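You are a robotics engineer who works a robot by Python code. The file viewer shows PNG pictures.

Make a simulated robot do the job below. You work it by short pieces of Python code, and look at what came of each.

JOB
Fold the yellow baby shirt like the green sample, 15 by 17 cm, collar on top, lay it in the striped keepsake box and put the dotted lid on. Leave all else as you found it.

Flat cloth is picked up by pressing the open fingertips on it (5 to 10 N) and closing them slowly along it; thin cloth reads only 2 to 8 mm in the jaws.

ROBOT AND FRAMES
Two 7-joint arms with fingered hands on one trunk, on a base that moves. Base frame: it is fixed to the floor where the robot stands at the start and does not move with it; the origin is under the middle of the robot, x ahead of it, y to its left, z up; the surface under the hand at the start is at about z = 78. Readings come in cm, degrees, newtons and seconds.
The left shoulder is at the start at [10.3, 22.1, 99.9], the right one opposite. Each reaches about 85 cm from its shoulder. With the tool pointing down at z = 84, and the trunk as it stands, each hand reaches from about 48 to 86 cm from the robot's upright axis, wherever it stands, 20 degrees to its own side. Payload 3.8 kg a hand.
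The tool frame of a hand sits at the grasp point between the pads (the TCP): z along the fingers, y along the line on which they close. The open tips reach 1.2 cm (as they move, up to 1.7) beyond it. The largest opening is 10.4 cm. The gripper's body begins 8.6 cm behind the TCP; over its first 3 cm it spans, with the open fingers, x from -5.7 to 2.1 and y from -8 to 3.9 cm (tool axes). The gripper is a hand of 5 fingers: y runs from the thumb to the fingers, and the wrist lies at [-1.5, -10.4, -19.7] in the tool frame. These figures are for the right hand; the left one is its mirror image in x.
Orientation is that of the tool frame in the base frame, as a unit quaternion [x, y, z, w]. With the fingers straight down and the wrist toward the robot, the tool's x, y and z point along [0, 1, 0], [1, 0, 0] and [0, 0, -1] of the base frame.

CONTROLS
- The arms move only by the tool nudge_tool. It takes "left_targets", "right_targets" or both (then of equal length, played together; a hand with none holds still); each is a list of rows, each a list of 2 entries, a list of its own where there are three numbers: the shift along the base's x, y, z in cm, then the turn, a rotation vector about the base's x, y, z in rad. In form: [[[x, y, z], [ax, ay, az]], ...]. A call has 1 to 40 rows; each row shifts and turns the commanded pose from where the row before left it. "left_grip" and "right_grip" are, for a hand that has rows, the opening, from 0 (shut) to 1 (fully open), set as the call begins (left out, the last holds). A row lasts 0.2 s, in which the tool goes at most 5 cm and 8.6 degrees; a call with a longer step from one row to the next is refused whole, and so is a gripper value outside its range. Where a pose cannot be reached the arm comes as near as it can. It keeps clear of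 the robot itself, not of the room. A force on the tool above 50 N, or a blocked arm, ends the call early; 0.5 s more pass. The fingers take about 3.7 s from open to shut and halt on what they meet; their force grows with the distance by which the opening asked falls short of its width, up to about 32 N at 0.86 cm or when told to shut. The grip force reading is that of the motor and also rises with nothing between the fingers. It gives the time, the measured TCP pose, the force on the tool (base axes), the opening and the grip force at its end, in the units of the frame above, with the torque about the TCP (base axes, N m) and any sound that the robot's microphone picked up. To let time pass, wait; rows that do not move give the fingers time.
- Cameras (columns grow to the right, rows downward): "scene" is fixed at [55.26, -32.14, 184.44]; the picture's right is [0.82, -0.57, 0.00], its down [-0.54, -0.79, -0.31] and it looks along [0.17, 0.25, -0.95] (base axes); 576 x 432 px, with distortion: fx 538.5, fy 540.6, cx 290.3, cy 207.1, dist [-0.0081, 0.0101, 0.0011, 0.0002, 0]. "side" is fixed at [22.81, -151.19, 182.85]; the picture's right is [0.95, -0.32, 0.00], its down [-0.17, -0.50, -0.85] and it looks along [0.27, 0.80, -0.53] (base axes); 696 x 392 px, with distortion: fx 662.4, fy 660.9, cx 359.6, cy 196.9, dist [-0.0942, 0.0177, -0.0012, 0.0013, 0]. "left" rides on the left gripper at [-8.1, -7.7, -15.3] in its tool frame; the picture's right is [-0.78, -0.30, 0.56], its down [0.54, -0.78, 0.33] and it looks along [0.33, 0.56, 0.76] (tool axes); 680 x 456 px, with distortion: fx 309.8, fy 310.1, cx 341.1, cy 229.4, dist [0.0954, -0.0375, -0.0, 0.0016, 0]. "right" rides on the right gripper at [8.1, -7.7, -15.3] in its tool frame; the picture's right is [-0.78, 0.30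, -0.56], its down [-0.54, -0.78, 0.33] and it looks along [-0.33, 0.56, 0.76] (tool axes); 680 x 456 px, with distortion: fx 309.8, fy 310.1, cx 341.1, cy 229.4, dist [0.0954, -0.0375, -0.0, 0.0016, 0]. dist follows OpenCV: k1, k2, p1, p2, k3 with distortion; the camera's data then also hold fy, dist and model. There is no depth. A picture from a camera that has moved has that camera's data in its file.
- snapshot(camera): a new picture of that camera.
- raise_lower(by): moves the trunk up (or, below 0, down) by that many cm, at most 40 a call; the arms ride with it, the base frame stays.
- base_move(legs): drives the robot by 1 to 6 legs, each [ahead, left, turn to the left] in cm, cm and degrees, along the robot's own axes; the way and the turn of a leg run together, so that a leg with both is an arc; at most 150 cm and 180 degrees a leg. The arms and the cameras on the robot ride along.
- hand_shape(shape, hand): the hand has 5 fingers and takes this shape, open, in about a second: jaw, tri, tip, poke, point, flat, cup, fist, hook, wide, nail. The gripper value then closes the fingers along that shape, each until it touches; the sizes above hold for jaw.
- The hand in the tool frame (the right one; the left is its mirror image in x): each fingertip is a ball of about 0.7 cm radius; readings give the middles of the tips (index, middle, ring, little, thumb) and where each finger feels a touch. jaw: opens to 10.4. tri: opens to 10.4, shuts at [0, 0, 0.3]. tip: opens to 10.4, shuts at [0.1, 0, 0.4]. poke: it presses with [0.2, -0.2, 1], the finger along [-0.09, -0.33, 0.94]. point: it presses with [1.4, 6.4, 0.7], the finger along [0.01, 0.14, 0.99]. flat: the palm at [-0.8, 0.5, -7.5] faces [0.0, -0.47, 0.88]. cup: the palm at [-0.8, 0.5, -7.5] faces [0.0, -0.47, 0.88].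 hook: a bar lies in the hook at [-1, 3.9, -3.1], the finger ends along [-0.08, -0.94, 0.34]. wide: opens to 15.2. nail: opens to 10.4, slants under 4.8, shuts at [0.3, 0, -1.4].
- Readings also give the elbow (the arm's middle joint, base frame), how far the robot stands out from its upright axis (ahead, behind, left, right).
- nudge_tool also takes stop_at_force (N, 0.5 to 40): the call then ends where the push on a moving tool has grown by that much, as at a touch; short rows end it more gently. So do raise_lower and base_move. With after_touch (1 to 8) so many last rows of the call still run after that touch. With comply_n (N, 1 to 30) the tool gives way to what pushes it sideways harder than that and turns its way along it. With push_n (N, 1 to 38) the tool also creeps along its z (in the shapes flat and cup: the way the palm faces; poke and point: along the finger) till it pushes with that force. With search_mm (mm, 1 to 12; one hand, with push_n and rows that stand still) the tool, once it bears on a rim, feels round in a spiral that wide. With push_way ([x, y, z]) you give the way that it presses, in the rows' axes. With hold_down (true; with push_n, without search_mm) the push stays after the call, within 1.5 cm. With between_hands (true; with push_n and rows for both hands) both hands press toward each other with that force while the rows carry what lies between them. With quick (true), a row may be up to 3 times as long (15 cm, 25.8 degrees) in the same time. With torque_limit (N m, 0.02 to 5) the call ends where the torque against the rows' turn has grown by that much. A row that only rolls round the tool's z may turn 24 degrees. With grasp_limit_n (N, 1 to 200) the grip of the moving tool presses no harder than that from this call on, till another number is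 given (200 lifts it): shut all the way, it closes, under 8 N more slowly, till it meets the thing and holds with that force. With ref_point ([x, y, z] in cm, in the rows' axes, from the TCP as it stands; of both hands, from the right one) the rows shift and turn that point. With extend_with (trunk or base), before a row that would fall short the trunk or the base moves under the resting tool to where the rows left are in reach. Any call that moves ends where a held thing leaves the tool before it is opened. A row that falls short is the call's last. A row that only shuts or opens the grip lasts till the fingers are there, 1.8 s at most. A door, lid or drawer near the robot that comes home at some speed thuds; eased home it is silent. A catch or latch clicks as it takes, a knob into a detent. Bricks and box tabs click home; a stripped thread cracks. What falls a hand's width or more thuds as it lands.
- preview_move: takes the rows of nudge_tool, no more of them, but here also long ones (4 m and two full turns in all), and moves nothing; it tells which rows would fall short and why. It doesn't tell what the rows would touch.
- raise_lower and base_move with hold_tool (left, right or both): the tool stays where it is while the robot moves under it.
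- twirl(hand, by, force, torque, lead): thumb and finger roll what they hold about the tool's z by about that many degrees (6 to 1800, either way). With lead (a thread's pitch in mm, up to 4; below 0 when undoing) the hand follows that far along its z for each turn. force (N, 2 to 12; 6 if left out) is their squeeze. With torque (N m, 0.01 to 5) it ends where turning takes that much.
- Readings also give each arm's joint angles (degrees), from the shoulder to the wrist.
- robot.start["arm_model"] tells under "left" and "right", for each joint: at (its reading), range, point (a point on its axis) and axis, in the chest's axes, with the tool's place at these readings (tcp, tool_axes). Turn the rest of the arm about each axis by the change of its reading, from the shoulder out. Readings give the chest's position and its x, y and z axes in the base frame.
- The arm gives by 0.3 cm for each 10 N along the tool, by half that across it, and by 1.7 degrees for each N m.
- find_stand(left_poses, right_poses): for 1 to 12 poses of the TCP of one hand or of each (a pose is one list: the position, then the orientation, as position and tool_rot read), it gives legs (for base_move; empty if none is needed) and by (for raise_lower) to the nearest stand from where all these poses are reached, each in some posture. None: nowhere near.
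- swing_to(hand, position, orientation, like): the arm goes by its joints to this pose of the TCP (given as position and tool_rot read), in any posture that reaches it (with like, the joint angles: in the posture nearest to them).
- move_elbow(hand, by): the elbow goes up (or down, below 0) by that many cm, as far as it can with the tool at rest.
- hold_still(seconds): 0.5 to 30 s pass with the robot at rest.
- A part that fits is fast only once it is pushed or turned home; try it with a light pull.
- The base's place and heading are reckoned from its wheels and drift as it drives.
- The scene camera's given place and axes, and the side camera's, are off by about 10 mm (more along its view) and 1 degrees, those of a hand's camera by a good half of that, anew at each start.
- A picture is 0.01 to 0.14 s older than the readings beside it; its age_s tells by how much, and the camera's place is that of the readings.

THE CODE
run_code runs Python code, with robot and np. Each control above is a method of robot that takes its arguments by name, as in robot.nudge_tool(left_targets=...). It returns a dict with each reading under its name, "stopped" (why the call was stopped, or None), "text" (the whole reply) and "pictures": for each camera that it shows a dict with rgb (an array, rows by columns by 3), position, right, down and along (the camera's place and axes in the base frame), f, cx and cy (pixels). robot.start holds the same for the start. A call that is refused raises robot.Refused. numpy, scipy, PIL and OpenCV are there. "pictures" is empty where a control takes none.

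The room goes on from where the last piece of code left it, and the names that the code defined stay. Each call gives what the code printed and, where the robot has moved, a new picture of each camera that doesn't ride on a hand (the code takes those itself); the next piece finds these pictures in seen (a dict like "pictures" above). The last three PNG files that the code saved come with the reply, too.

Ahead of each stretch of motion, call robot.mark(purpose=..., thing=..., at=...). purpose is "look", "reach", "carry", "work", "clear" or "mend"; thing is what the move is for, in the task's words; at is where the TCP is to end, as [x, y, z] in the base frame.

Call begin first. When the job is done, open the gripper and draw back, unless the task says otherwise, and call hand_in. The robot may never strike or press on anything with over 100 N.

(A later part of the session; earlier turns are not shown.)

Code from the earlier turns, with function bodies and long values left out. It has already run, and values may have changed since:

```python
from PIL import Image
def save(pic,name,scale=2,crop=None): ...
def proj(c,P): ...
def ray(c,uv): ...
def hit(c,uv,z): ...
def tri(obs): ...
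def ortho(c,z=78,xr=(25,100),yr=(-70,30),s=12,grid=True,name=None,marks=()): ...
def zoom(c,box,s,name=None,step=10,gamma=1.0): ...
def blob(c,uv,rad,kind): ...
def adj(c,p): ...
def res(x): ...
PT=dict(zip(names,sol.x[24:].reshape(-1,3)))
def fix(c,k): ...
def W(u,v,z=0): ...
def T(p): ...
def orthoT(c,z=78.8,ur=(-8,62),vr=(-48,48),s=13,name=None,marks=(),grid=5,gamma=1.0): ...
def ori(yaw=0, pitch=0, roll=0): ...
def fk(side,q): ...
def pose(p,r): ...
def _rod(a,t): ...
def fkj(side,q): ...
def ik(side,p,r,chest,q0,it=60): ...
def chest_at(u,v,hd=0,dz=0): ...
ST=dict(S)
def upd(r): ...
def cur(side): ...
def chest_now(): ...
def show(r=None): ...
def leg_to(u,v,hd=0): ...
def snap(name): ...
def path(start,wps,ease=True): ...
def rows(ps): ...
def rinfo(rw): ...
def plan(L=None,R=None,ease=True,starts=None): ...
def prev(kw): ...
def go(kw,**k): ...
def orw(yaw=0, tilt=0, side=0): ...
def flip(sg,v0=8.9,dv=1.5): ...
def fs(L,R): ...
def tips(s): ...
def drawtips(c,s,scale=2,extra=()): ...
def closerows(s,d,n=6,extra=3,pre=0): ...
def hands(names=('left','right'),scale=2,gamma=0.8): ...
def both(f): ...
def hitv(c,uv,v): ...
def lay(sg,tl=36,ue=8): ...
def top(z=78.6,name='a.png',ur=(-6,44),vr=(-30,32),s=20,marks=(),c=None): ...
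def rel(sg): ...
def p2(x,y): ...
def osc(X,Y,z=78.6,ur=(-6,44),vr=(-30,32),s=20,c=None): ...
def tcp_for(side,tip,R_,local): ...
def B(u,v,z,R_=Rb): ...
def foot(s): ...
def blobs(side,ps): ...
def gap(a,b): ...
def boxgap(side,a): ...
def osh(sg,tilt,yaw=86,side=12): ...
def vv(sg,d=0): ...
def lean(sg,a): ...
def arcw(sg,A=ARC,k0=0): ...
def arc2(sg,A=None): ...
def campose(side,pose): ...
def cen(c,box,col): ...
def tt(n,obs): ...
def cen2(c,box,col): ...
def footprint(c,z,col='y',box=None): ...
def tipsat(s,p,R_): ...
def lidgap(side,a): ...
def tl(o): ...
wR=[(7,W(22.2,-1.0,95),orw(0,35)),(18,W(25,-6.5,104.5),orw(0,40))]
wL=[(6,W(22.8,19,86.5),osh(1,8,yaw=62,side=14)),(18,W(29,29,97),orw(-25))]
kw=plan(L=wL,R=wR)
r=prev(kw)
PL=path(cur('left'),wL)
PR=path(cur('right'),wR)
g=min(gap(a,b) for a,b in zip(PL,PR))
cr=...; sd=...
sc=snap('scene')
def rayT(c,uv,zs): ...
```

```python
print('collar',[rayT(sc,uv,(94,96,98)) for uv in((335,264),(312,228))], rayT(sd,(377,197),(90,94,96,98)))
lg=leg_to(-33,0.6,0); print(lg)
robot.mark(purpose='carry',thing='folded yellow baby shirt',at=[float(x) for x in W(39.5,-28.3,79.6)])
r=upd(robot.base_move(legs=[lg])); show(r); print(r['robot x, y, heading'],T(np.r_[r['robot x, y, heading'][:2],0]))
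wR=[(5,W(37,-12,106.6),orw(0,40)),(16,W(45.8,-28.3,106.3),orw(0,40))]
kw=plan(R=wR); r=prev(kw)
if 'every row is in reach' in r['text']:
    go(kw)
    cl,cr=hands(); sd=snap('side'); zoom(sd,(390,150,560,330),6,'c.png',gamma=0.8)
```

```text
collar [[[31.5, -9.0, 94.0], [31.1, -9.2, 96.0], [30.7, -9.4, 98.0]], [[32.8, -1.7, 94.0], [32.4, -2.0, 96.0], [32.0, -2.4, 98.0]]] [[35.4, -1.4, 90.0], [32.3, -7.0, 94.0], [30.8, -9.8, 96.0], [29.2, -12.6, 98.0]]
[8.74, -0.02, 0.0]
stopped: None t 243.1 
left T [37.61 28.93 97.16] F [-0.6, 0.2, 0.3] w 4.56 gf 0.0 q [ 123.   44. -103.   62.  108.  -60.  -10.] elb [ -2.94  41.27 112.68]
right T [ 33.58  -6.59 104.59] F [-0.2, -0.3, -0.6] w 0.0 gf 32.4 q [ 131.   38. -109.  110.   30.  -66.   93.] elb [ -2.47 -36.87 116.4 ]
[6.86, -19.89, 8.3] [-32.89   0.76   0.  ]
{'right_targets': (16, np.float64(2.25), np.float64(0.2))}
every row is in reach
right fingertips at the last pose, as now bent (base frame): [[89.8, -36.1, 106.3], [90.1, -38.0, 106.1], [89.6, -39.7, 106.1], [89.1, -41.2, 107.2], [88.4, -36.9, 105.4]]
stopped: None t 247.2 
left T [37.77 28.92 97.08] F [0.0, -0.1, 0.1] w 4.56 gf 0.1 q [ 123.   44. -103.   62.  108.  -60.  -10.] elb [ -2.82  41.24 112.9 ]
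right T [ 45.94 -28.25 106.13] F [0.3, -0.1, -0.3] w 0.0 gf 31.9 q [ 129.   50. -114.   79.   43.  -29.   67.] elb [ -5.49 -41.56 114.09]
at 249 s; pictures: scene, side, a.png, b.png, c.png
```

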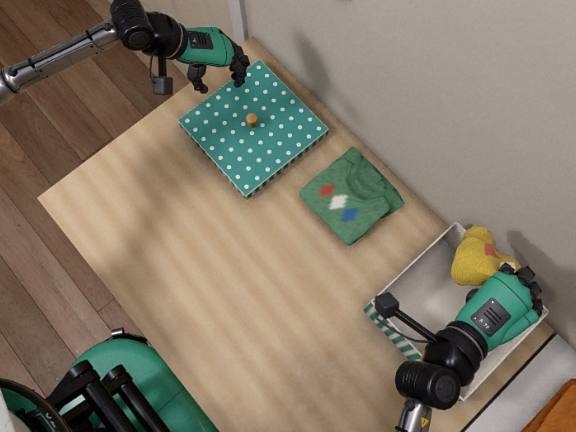

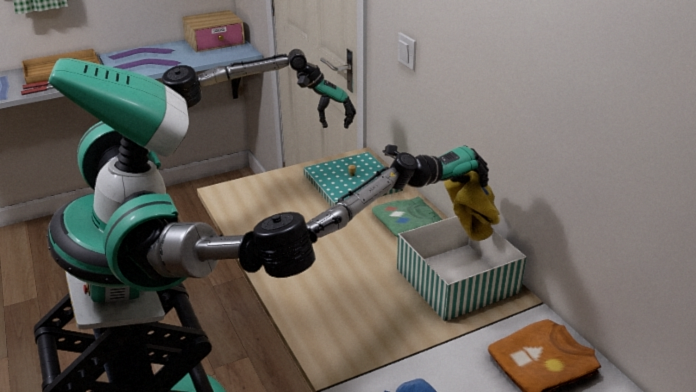

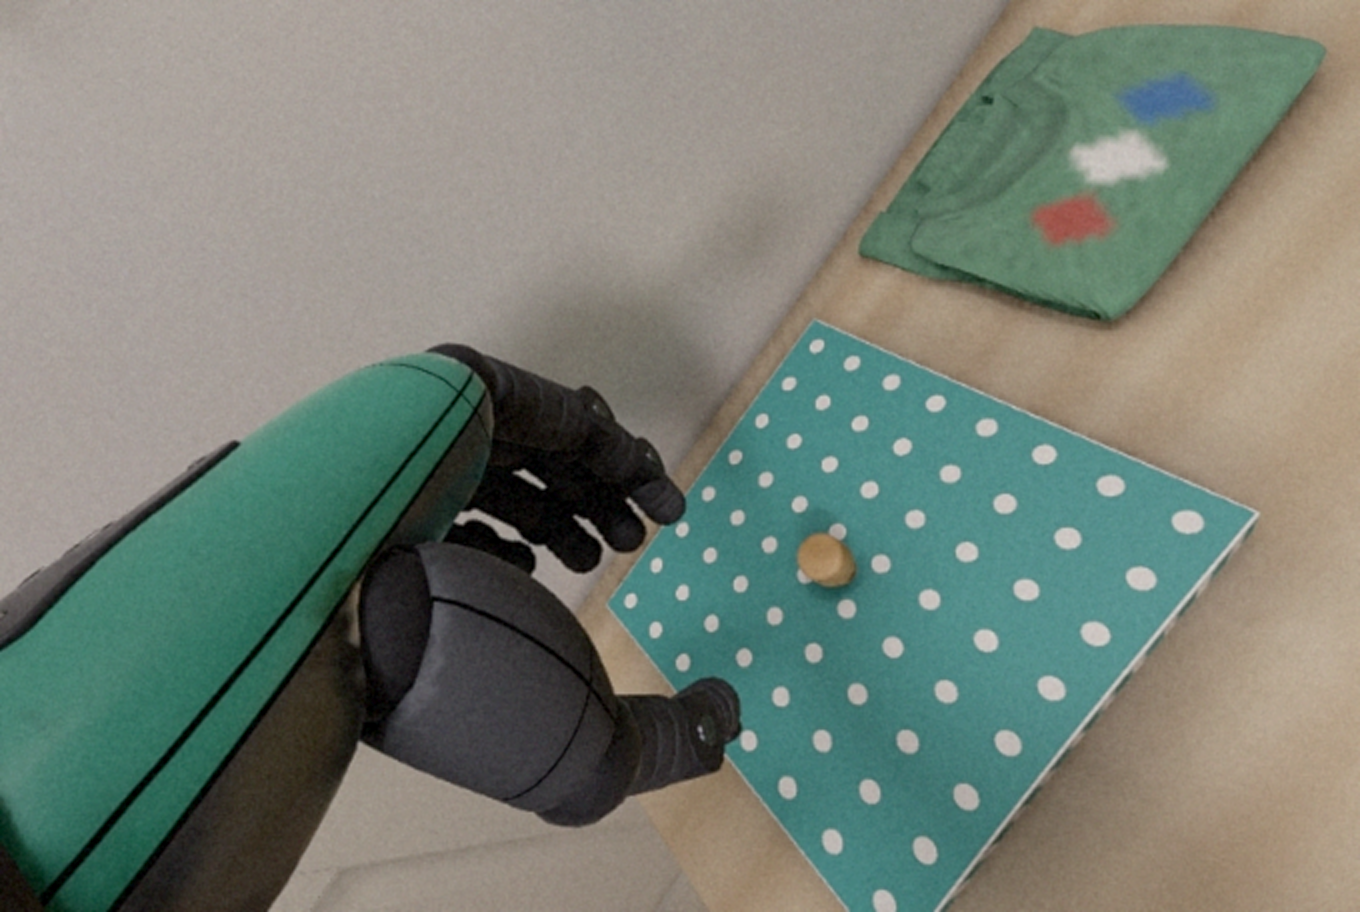

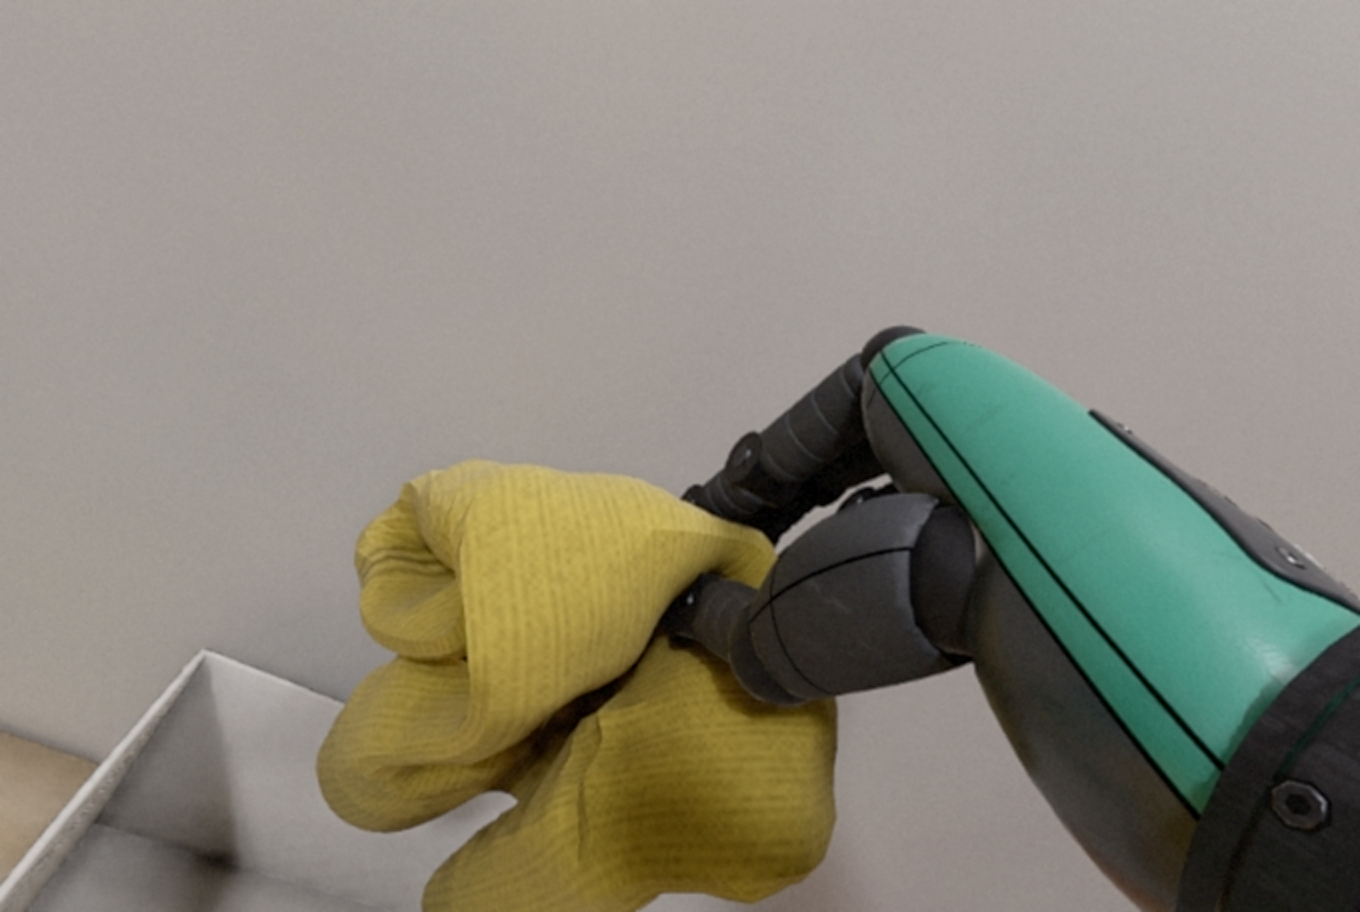

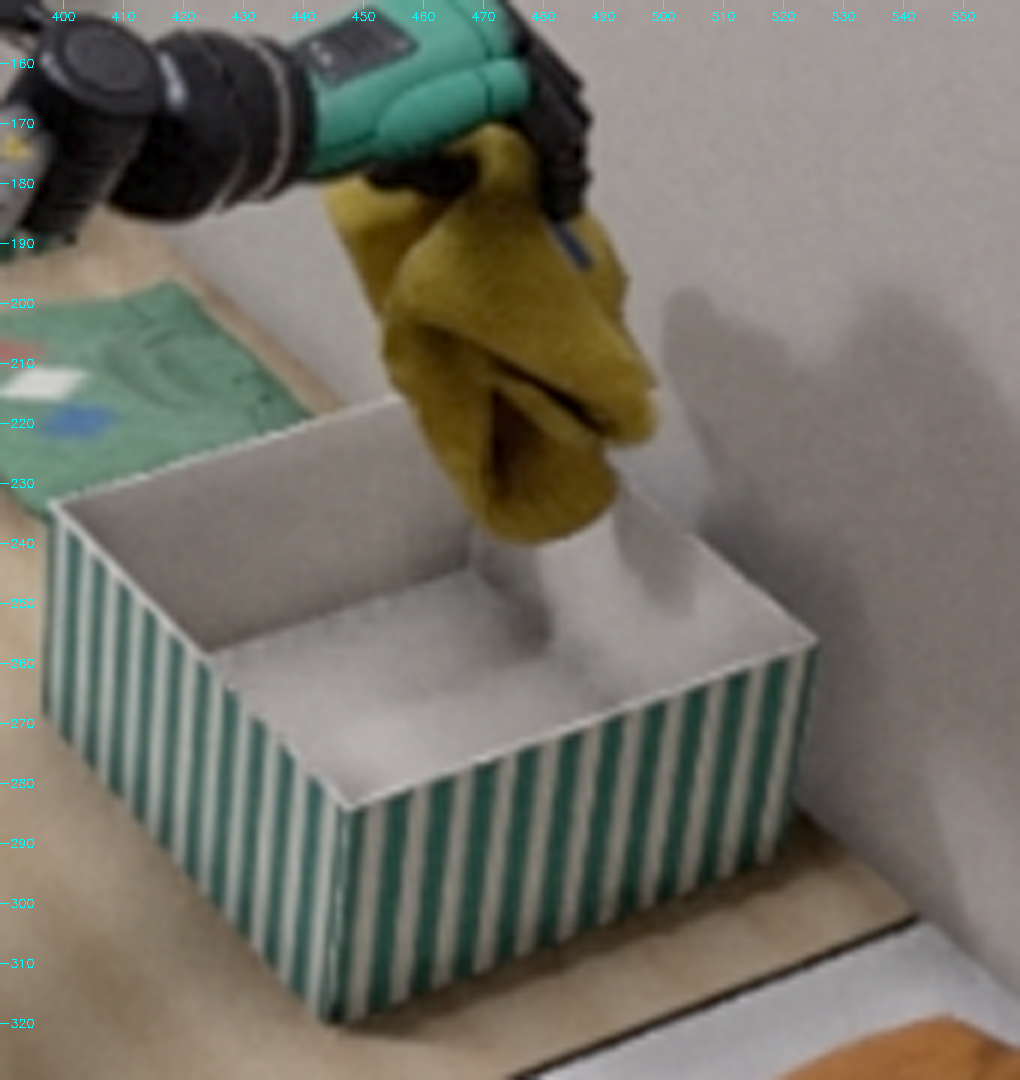

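```python
print({k:T(v).tolist() for k,v in PT.items() if k[0] in 'blk'})
print('right cam far-left rim corner:',T(hit(cr,p2(204,651),89.15)))
print('left cam lid corners:',[T(hit(cl,p2(*x),80.8)) for x in((1258,513),(815,320),(609,603))],T(hit(cl,p2(820,553),83.84)))
vb=-28.3
def lay(k0=0): return [(k0+6,W(45.5,vb,96.0),orw(0,38)),(k0+11,W(49.8,vb,93.7),orw(0,35)),(k0+13,W(49.6,vb,92.8),orw(0,32)),(k0+18,W(45.0,vb,91.3),orw(0,20)),(k0+23,W(41.2,vb,88.0),orw(0,4)),(k0+28,W(39.0,vb,83.8),orw(0,-11)),(k0+33,W(39.2,vb,80.6),orw(0,-15))]
w=lay(); kw=plan(R=w); r=prev(kw)
def wallgap(side,a,op=0):
    A,ra=blobs(side,a); 
    m=1 if side=='right' else -1
    ex=np.array([[0,-8,-8.6],[-3.5*m,-8,-8.6],[0,-8,-11.6],[-5.7*m,-8,-11.6],[2.1*m,-8,-11.6],[-5.7*m,3.9,-8.6],[2.1*m,3.9,-8.6],[0,-op/2-0.7,0.3],[0,op/2+0.7,0.3],[-4.3*m,op/2+0.9,-1.3]])
    A=np.vstack([A,a[0]+a[1].apply(ex)]); ra=np.r_[ra,[0]*7,0.7,0.7,0.7]
    Q=np.array([T(x) for x in A]); best=[]
    for lo,hi in(([32.2,-39.5,70],[32.8,-17.4,89.1]),([54.0,-39.5,70],[54.6,-17.4,89.1]),([32.2,-17.7,70],[54.6,-17.4,89.1]),([32.2,-39.5,70],[54.6,-39.2,89.1])):
        best.append(round(float((np.linalg.norm(np.maximum(0,np.maximum(np.array(lo)-Q,Q-np.array(hi))),axis=1)-ra).min()),1))
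    return best
for x in path(cur('right'),w)[::3]: print(T(x[0]),wallgap('right',x))
q=np.array(ST['right_joint angles'])
for x in path(cur('right'),w)[::3]:
    q,e,pts=ik('right',*x,chest_now(),q); print(np.round(q),round(e,1),end='; ')
```

```text
{'lFL': [53.24630622694338, 37.68551863637759, 80.78888773851706], 'lFR': [53.10211703813726, 14.694538620996344, 80.78583818095078], 'lNR': [30.12214594059222, 14.964627307627303, 80.78950356372376], 'lNL': [30.4007554829977, 37.75907975175365, 80.80101051789778], 'knob': [41.64349845957974, 26.21013837138329, 83.84303402255468], 'bFL': [54.58420712038271, -17.427876221097463, 89.1588881943638], 'bFR': [54.599655414409455, -39.41651585103714, 89.14708590007992], 'bNR': [32.5373611982162, -39.48996110898914, 89.13837978447424], 'bNL': [32.55010247568049, -17.402982372296172, 89.15539680323148], 'bNLb': [32.56624172542714, -17.44985122367105, 78.32011089434722], 'bNRb': [32.55401741913001, -39.52348782270675, 78.29034443454891], 'blue': [23.048930796264617, -3.5838566361600095, 78.89282803103603]}
right cam far-left rim corner: [ 53.86 -17.72  89.15]
left cam lid corners: [array([29.92, 15.06, 80.8 ]), array([52.48, 14.78, 80.8 ]), array([52.83, 37.22, 80.8 ])] [41.46 26.06 83.84]
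{'right_targets': (33, np.float64(2.34), np.float64(3.6))}
every row is in reach
right fingertips at the last pose, as now bent (base frame): [[82.9, -37.2, 80.0], [83.1, -39.1, 79.9], [82.8, -40.8, 80.6], [83.6, -42.1, 81.8], [81.4, -38.0, 80.7]]
[ 45.94 -28.25 106.13] [17.6, 17.6, 18.6, 18.9]
[ 45.72 -28.28 101.6 ] [13.3, 13.8, 15.1, 14.9]
[ 45.5 -28.3  96. ] [8.1, 9.6, 11.4, 10.0]
[ 48.29 -28.3   94.5 ] [8.5, 6.7, 10.7, 8.9]
[ 49.74 -28.3   93.23] [8.8, 4.7, 10.2, 8.0]
[ 48.26 -28.3   92.2 ] [8.2, 4.4, 9.8, 7.4]
[ 45.  -28.3  91.3] [6.5, 6.3, 9.6, 6.9]
[ 42.54 -28.3   89.5 ] [5.1, 8.2, 9.2, 6.2]
[ 40.61 -28.3   87.21] [3.2, 8.5, 9.0, 5.8]
[ 39.14 -28.3   84.58] [1.9, 8.9, 8.4, 5.1]
[ 39.07 -28.3   82.15] [1.0, 8.7, 7.6, 5.1]
[ 39.2 -28.3  80.6] [1.2, 8.5, 6.2, 5.1]
[114.  51. -91.  79.  42. -35.  54.] 0.0; [105.  53. -84.  81.  35. -35.  56.] 0.0; [ 96.  53. -80.  82.  28. -33.  60.] 0.0; [ 95.  47. -78.  71.  32. -30.  53.] 0.0; [ 95.  42. -78.  64.  39. -30.  45.] 0.0; [ 95.  43. -77.  65.  47. -35.  38.] 0.0; [ 95.  46. -75.  70.  53. -45.  34.] 0.0; [ 95.  45. -74.  70.  60. -54.  29.] 0.0; [ 95.  42. -73.  65.  65. -62.  24.] 0.0; [ 96.  37. -74.  56.  70. -69.  18.] 0.0; [ 95.  33. -74.  48.  71. -70.  14.] 0.0; [ 94.  30. -74.  42.  72. -70.  12.] 0.0;
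at 249 s; pictures: scene, side
```

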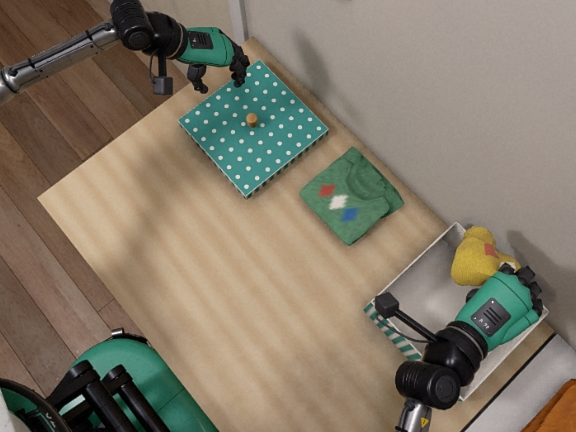

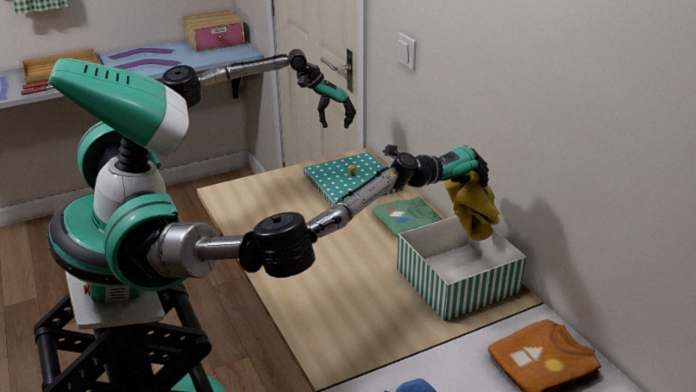

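```python
w=[(3,W(45.3,vb,103),orw(0,39)),(8,W(45.3,vb,96.3),orw(0,37)),(14,W(49.6,vb,94.0),orw(0,33)),(16,W(49.6,vb,93.0),orw(0,32))]
kw=plan(R=w); r=prev(kw)
if 'every row is in reach' in r['text']:
    robot.mark(purpose='carry',thing='folded yellow baby shirt',at=[float(x) for x in W(39.5,vb,79.8)])
    go(kw)
    cr=snap('right'); zoom(cr,(0,100,560,456),2.5,'a.png',step=0,gamma=0.6)
    sc=snap('scene'); zoom(sc,(350,210,570,420),5,'b.png',gamma=0.7); sd=snap('side'); zoom(sd,(390,180,560,330),6,'c.png',gamma=0.7)
```

```text
{'right_targets': (16, np.float64(1.56), np.float64(0.7))}
every row is in reach
right fingertips at the last pose, as now bent (base frame): [[93.5, -35.6, 93.0], [93.7, -37.5, 92.9], [93.2, -39.2, 93.0], [92.9, -40.7, 94.2], [92.0, -36.5, 92.4]]
stopped: None t 252.6 
left T [37.75 28.92 97.08] F [-0.1, 0.1, 0.3] w 4.56 gf 0.0 q [ 123.   44. -103.   62.  108.  -60.  -10.] elb [ -2.82  41.25 112.78]
right T [ 49.59 -28.34  93.07] F [0.2, -0.3, -0.3] w 0.0 gf 32.0 q [ 118.   39. -120.   63.   47.  -20.   68.] elb [ -1.18 -37.66 110.58]
at 253 s; pictures: scene, side, a.png, b.png, c.png
```

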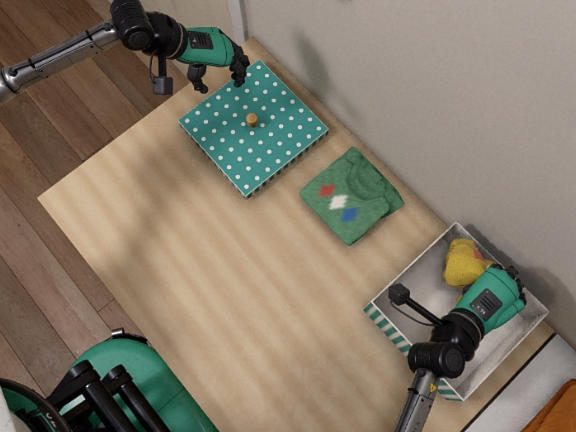

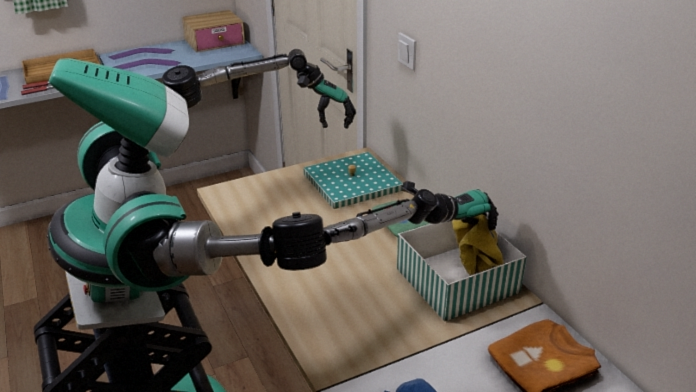

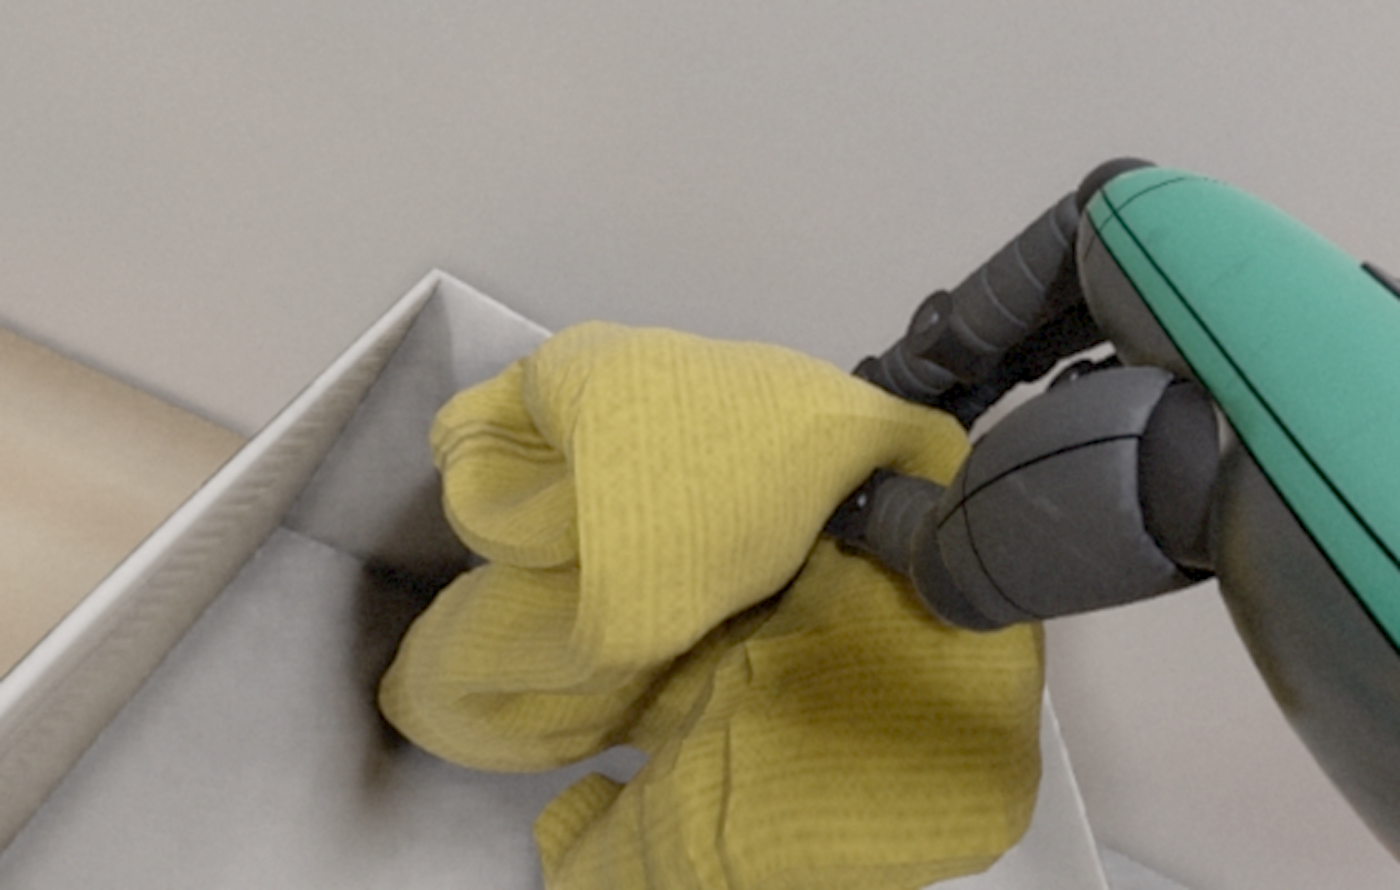

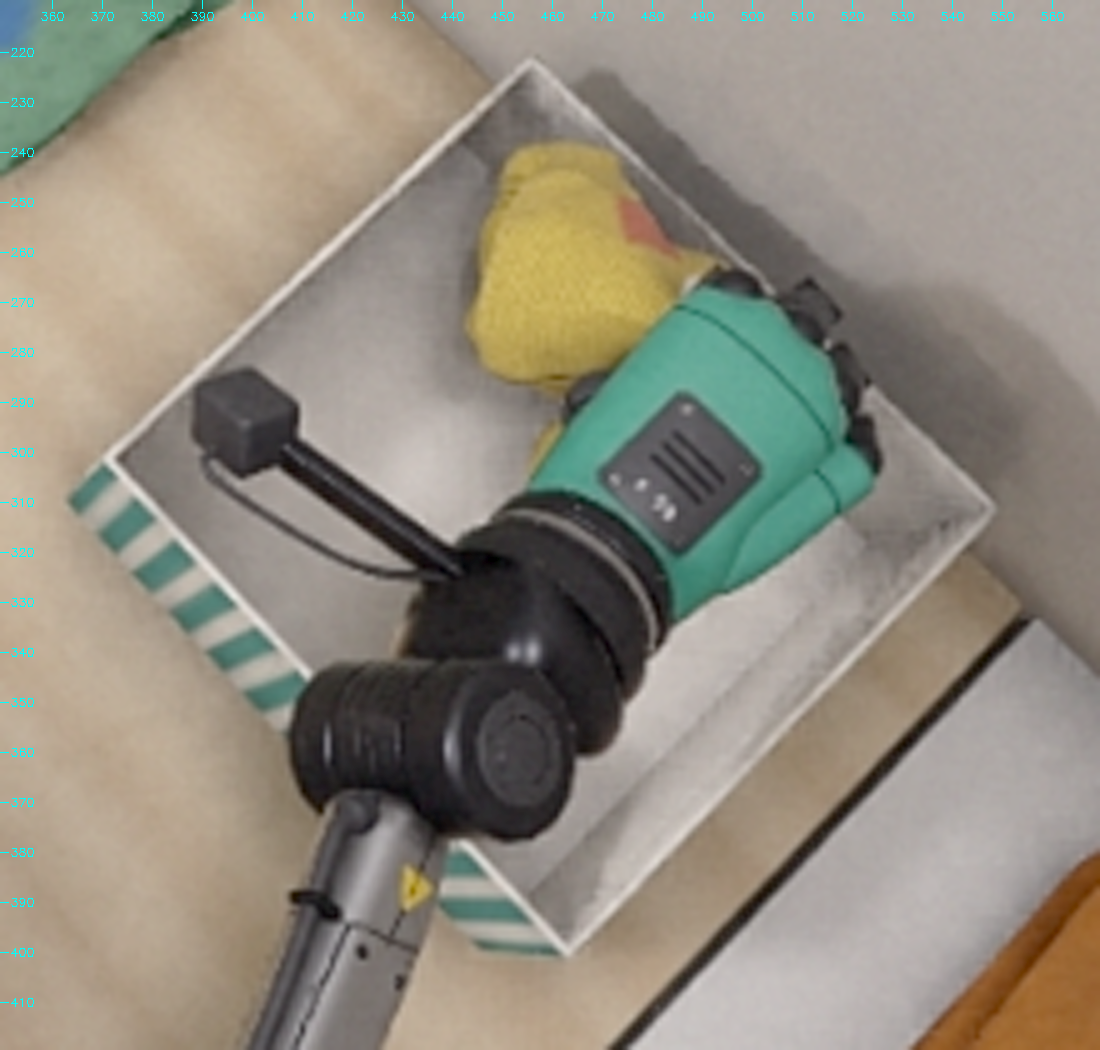

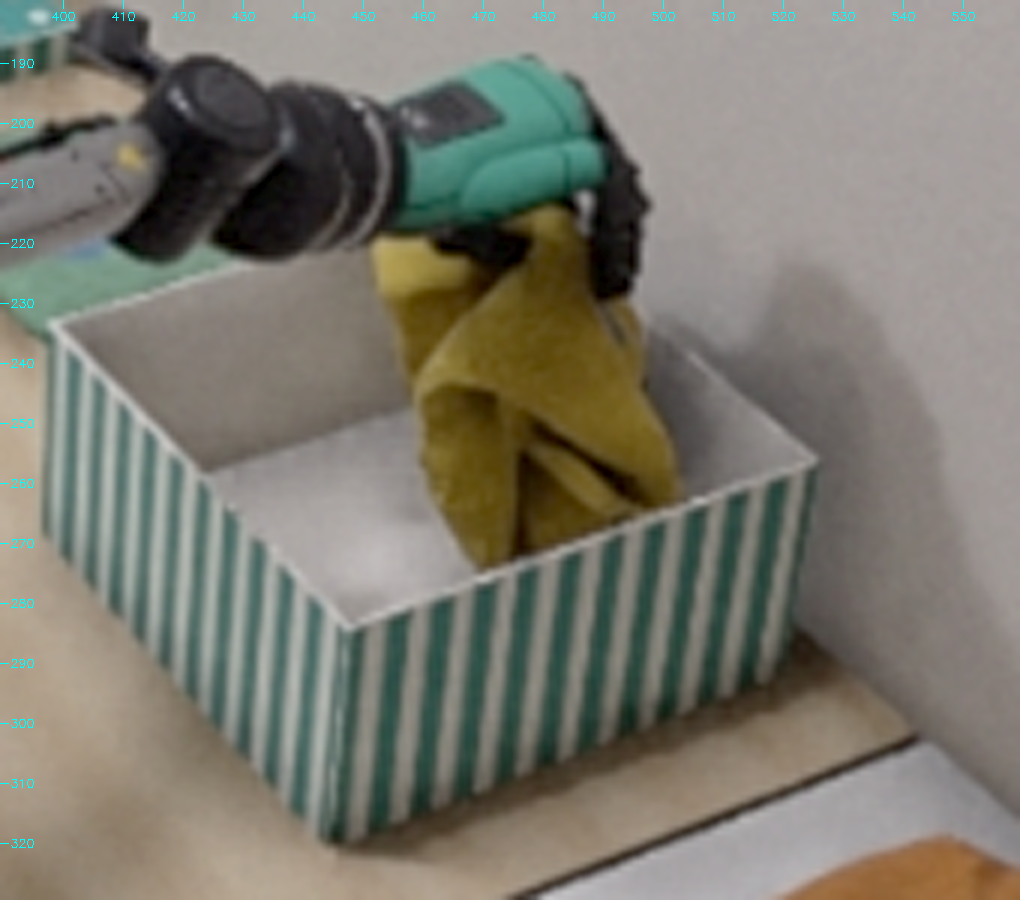

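```python
for uv in((153,378),(175,403),(215,432),(235,412),(113,311)): print(uv,T(hit(cr,uv,78.5)))
w=[(3,W(47.6,vb,92.5),orw(0,27)),(8,W(43.4,vb,90.6),orw(0,15)),(13,W(40.2,vb,87.4),orw(0,1)),(18,W(38.9,vb,84.0),orw(0,-10))]
kw=plan(R=w); r=prev(kw)
print([wallgap('right',x)[0] for x in path(cur('right'),w)])
if 'every row is in reach' in r['text']:
    go(kw)
    cr=snap('right'); zoom(cr,(0,0,680,456),2,'a.png',step=0,gamma=0.6)
    sc=snap('scene'); zoom(sc,(350,210,570,420),5,'b.png',gamma=0.7); sd=snap('side'); zoom(sd,(390,180,560,330),6,'c.png',gamma=0.7)
```

```text
(153, 378) [ 50.24 -22.83  78.5 ]
(175, 403) [ 49.18 -24.94  78.5 ]
(215, 432) [ 48.31 -28.33  78.5 ]
(235, 412) [ 50.07 -29.4   78.5 ]
(113, 311) [ 53.84 -17.96  78.5 ]
{'right_targets': (18, np.float64(0.97), np.float64(2.9))}
every row is in reach
right fingertips at the last pose, as now bent (base frame): [[82.6, -37.2, 83.4], [82.8, -39.1, 83.3], [82.5, -40.8, 83.9], [83.1, -42.1, 85.1], [81.1, -38.0, 83.9]]
[8.9, 8.8, 8.5, 8.1, 7.6, 7.2, 6.7, 6.2, 5.8, 5.4, 4.6, 3.9, 3.3, 2.8, 2.5, 2.3, 1.9, 1.5, 1.4]
stopped: None t 257.3 
left T [37.76 28.92 97.08] F [-0.1, 0.0, 0.4] w 4.56 gf 0.1 q [ 123.   44. -103.   62.  108.  -60.  -10.] elb [ -2.82  41.25 112.78]
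right T [ 38.87 -28.34  83.98] F [-0.4, 0.4, -0.3] w 0.0 gf 32.1 q [ 116.   36. -116.   56.  101.  -54.   19.] elb [ -0.01 -36.02 110.  ]
at 258 s; pictures: scene, side, a.png, b.png, c.png
```

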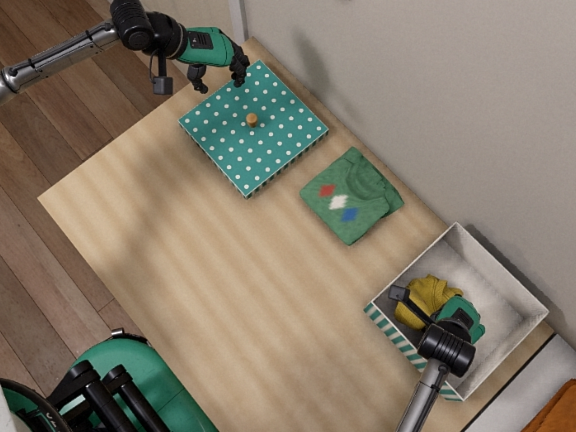

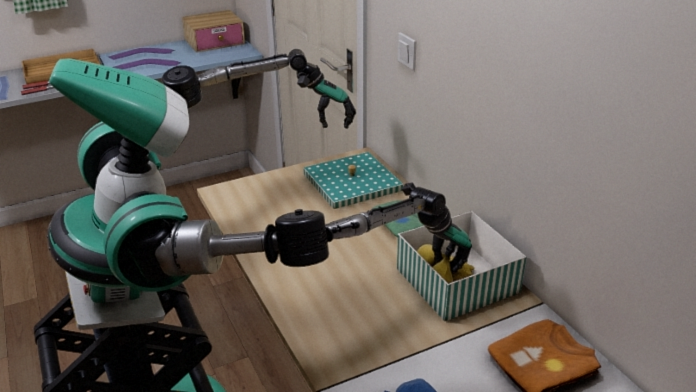

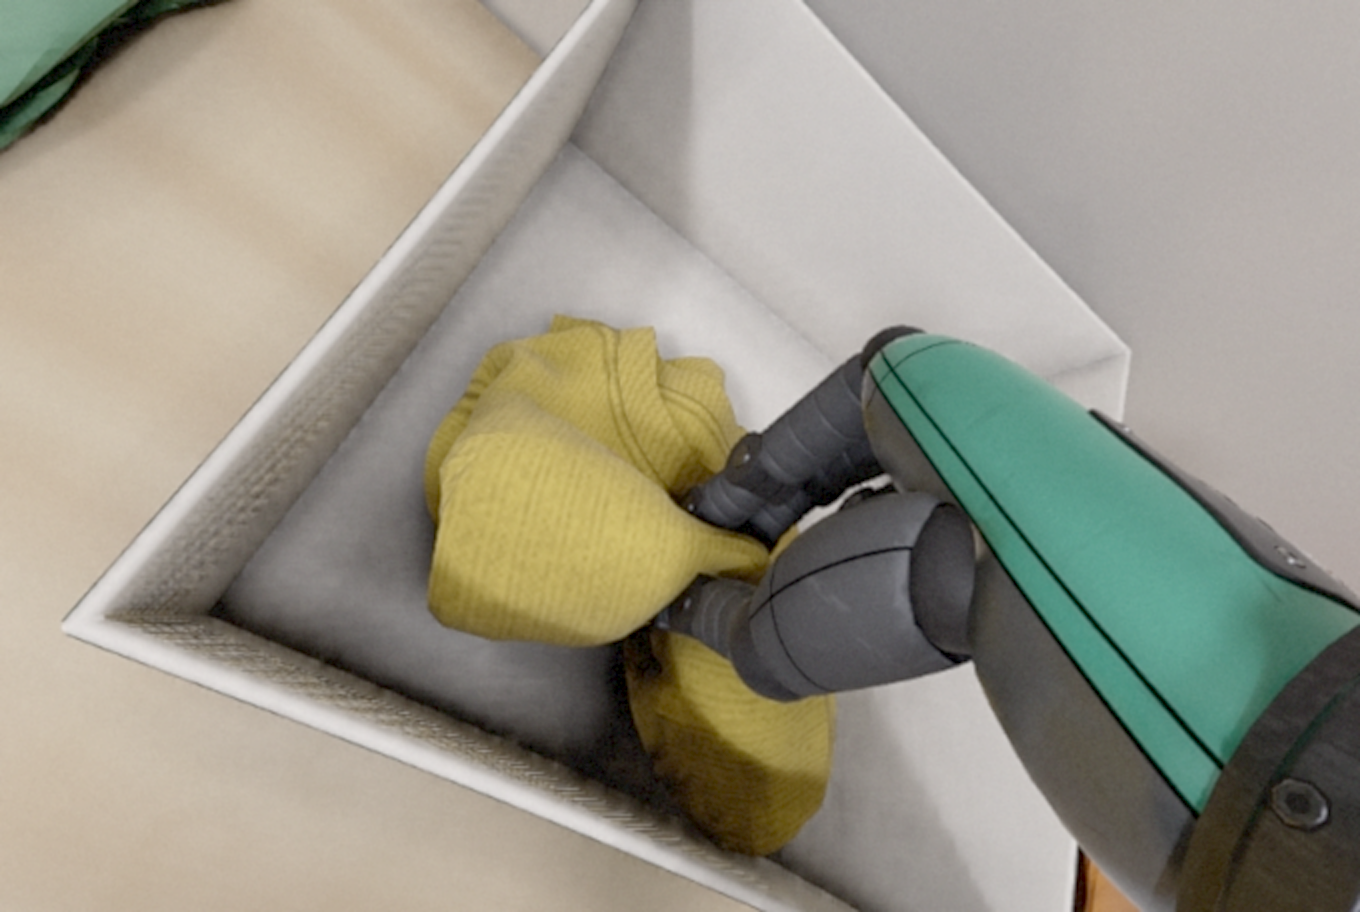

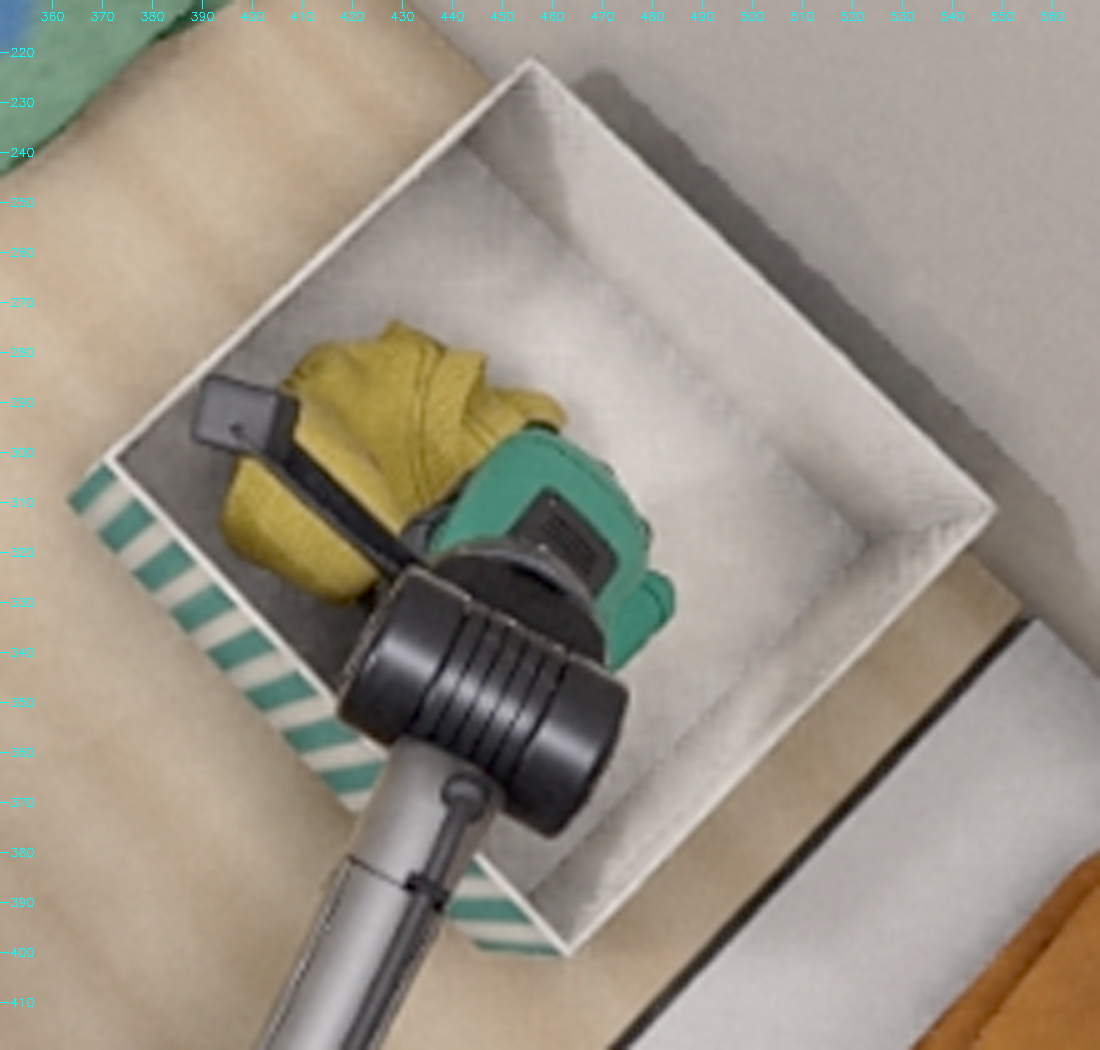

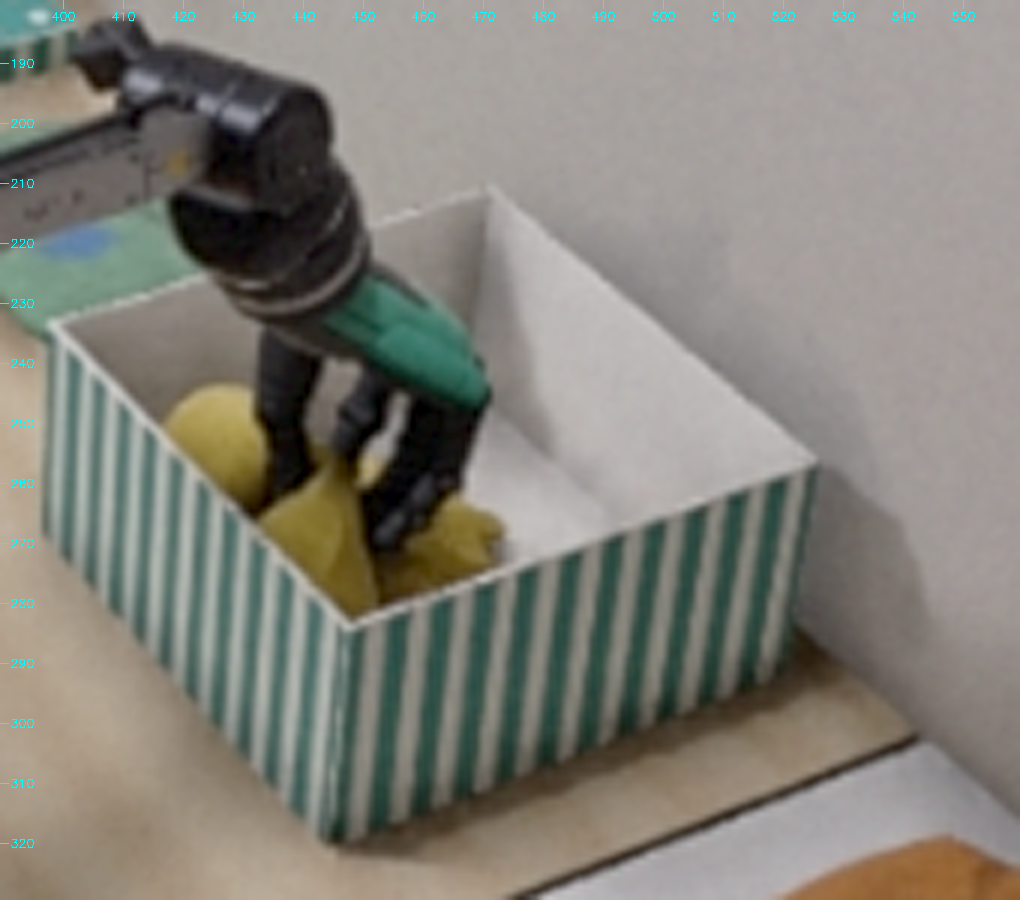

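```python
a=orthoT(sc,z=79.8,ur=(30,57),vr=(-42,-15),s=30,grid=2,gamma=0.7,marks=[T(cur('right')[0])]); b=orthoT(cr,z=79.8,ur=(30,57),vr=(-42,-15),s=30,grid=2,gamma=0.7,marks=[T(cur('right')[0])])
Image.fromarray(np.hstack([a,b])).save('a.png')
print('floor corner NL',T(hit(cr,p2(212,610),78.5)),'FL',T(hit(cr,p2(570,142),78.5)),'rim NL',T(hit(cr,p2(62,627),89.15)),'rim FR',T(hit(cr,p2(1130,350),89.15)))
print('R fold corner',rayT(cr,p2(760,853),(80,82,84)),'L fold corner',rayT(cr,p2(435,615),(80,82,84)))
```

```text
floor corner NL [ 32.86 -17.91  78.5 ] FL [ 54.1  -17.87  78.5 ] rim NL [ 32.46 -17.6   89.15] rim FR [ 54.28 -39.15  89.15]
R fold corner [[32.9, -37.1, 80.0], [33.0, -35.4, 82.0], [33.1, -33.7, 84.0]] L fold corner [[35.1, -22.9, 80.0], [34.9, -22.6, 82.0], [34.8, -22.3, 84.0]]
at 258 s; pictures: a.png
```

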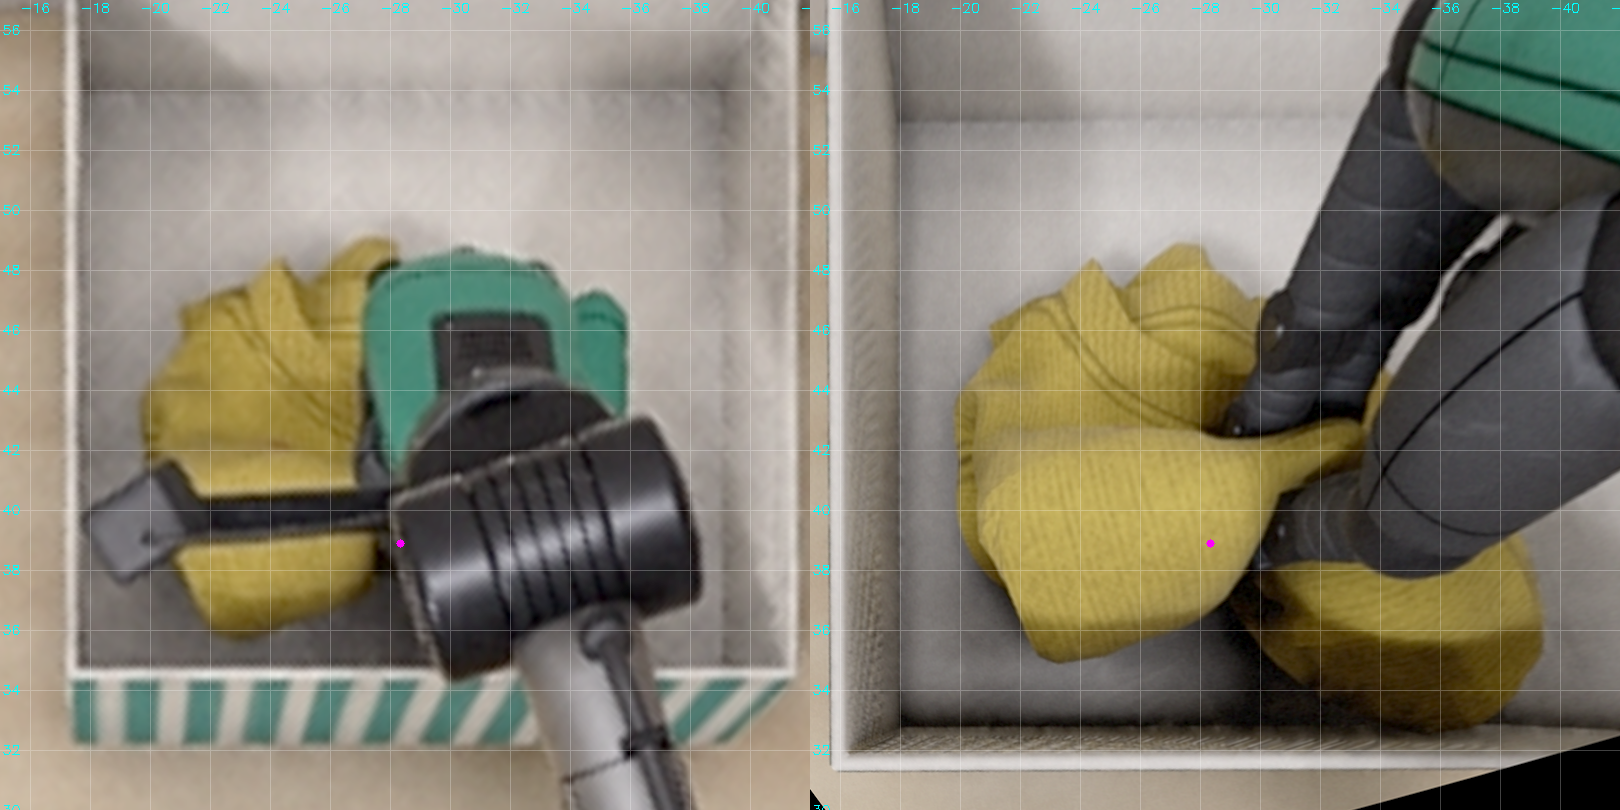

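```python
w=[(4,W(40.0,vb,81.6),orw(0,-11)),(8,W(40.7,vb,79.95),orw(0,-11))]
kw=plan(R=w); r=prev(kw); print([wallgap('right',x)[0] for x in path(cur('right'),w)])
w2=[(6,W(39.4,vb,80.35),orw(0,-17)),(7,W(39.35,vb,80.5),orw(0,-17)),(12,W(39.8,vb,86.5),orw(0,-14))]
print([wallgap('right',x,3.4)[0] for x in path(w[-1][1:],w2)])
if 'every row is in reach' in r['text']:
    robot.mark(purpose='carry',thing='folded yellow baby shirt',at=[float(x) for x in w[-1][1]])
    go(kw,stop_at_force=5); print(foot('right'))
    kw=plan(R=w2); r=prev(kw)
    if 'every row is in reach' in r['text']:
        robot.mark(purpose='clear',thing='folded yellow baby shirt',at=[float(x) for x in w2[-1][1]])
        go(kw,right_grip=0.33)
    cr=snap('right'); zoom(cr,(0,0,680,456),2,'a.png',step=0,gamma=0.6)
    sc=snap('scene'); sd=snap('side'); zoom(sd,(390,180,560,330),6,'c.png',gamma=0.7)
    a=orthoT(sc,z=80.5,ur=(30,57),vr=(-42,-15),s=30,grid=2,gamma=0.7); b=orthoT(cr,z=80.5,ur=(30,57),vr=(-42,-15),s=30,grid=2,gamma=0.7)
    Image.fromarray(np.hstack([a,b])).save('b.png')
```

```text
{'right_targets': (8, np.float64(0.87), np.float64(0.3))}
every row is in reach
right fingertips at the last pose, as now bent (base frame): [[84.3, -36.9, 79.4], [84.5, -38.7, 79.3], [84.3, -40.5, 79.9], [85.0, -41.8, 81.1], [82.8, -37.7, 79.9]]
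[1.4, 1.3, 1.2, 1.3, 1.4, 1.7, 1.9, 1.9, 1.9]
[1.9, 1.9, 2.0, 1.9, 1.8, 1.7, 1.7, 1.6, 1.6, 2.0, 3.0, 3.1, 3.2]
stopped: stopped in row 8 (right hand): the force on the tool changed by as much as was asked; the commanded pose now lies on the row's line, as far along as the tool got t 260.4 
left T [37.74 28.93 97.07] F [0.1, 0.0, 0.4] w 4.56 gf 0.1 q [ 123.   44. -103.   62.  108.  -60.  -10.] elb [ -2.82  41.25 112.78]
right T [ 40.54 -28.22  80.82] F [-1.8, 0.7, 3.7] w 0.0 gf 32.0 q [ 110.   30. -114.   45.  102.  -53.   15.] elb [  1.55 -33.61 107.5 ]
[array([ 40.98, -27.53,  80.17]), array([ 40.92, -29.39,  80.12]), array([ 40.52, -31.04,  80.84]), array([ 39.39, -28.18,  80.7 ])]
{'right_targets': (12, np.float64(1.73), np.float64(1.6))}
every row is in reach
right fingertips at the last pose, as now bent (base frame): [[83.3, -37.1, 85.6], [83.4, -38.9, 85.6], [83.4, -40.7, 86.3], [84.1, -42.0, 87.4], [81.8, -38.0, 86.3]]
stopped: None t 263.8 
left T [37.78 28.9  97.08] F [-0.2, -0.1, 0.2] w 4.56 gf 0.2 q [ 123.   44. -103.   62.  108.  -60.  -10.] elb [ -2.82  41.25 112.78]
right T [ 39.72 -28.33  86.28] F [-0.5, 0.7, -0.3] w 2.06 gf 0.0 q [ 114.   29. -110.   42.  102.  -64.   12.] elb [  1.76 -32.93 109.4 ]
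at 265 s; pictures: scene, side, a.png, c.png, b.png
```

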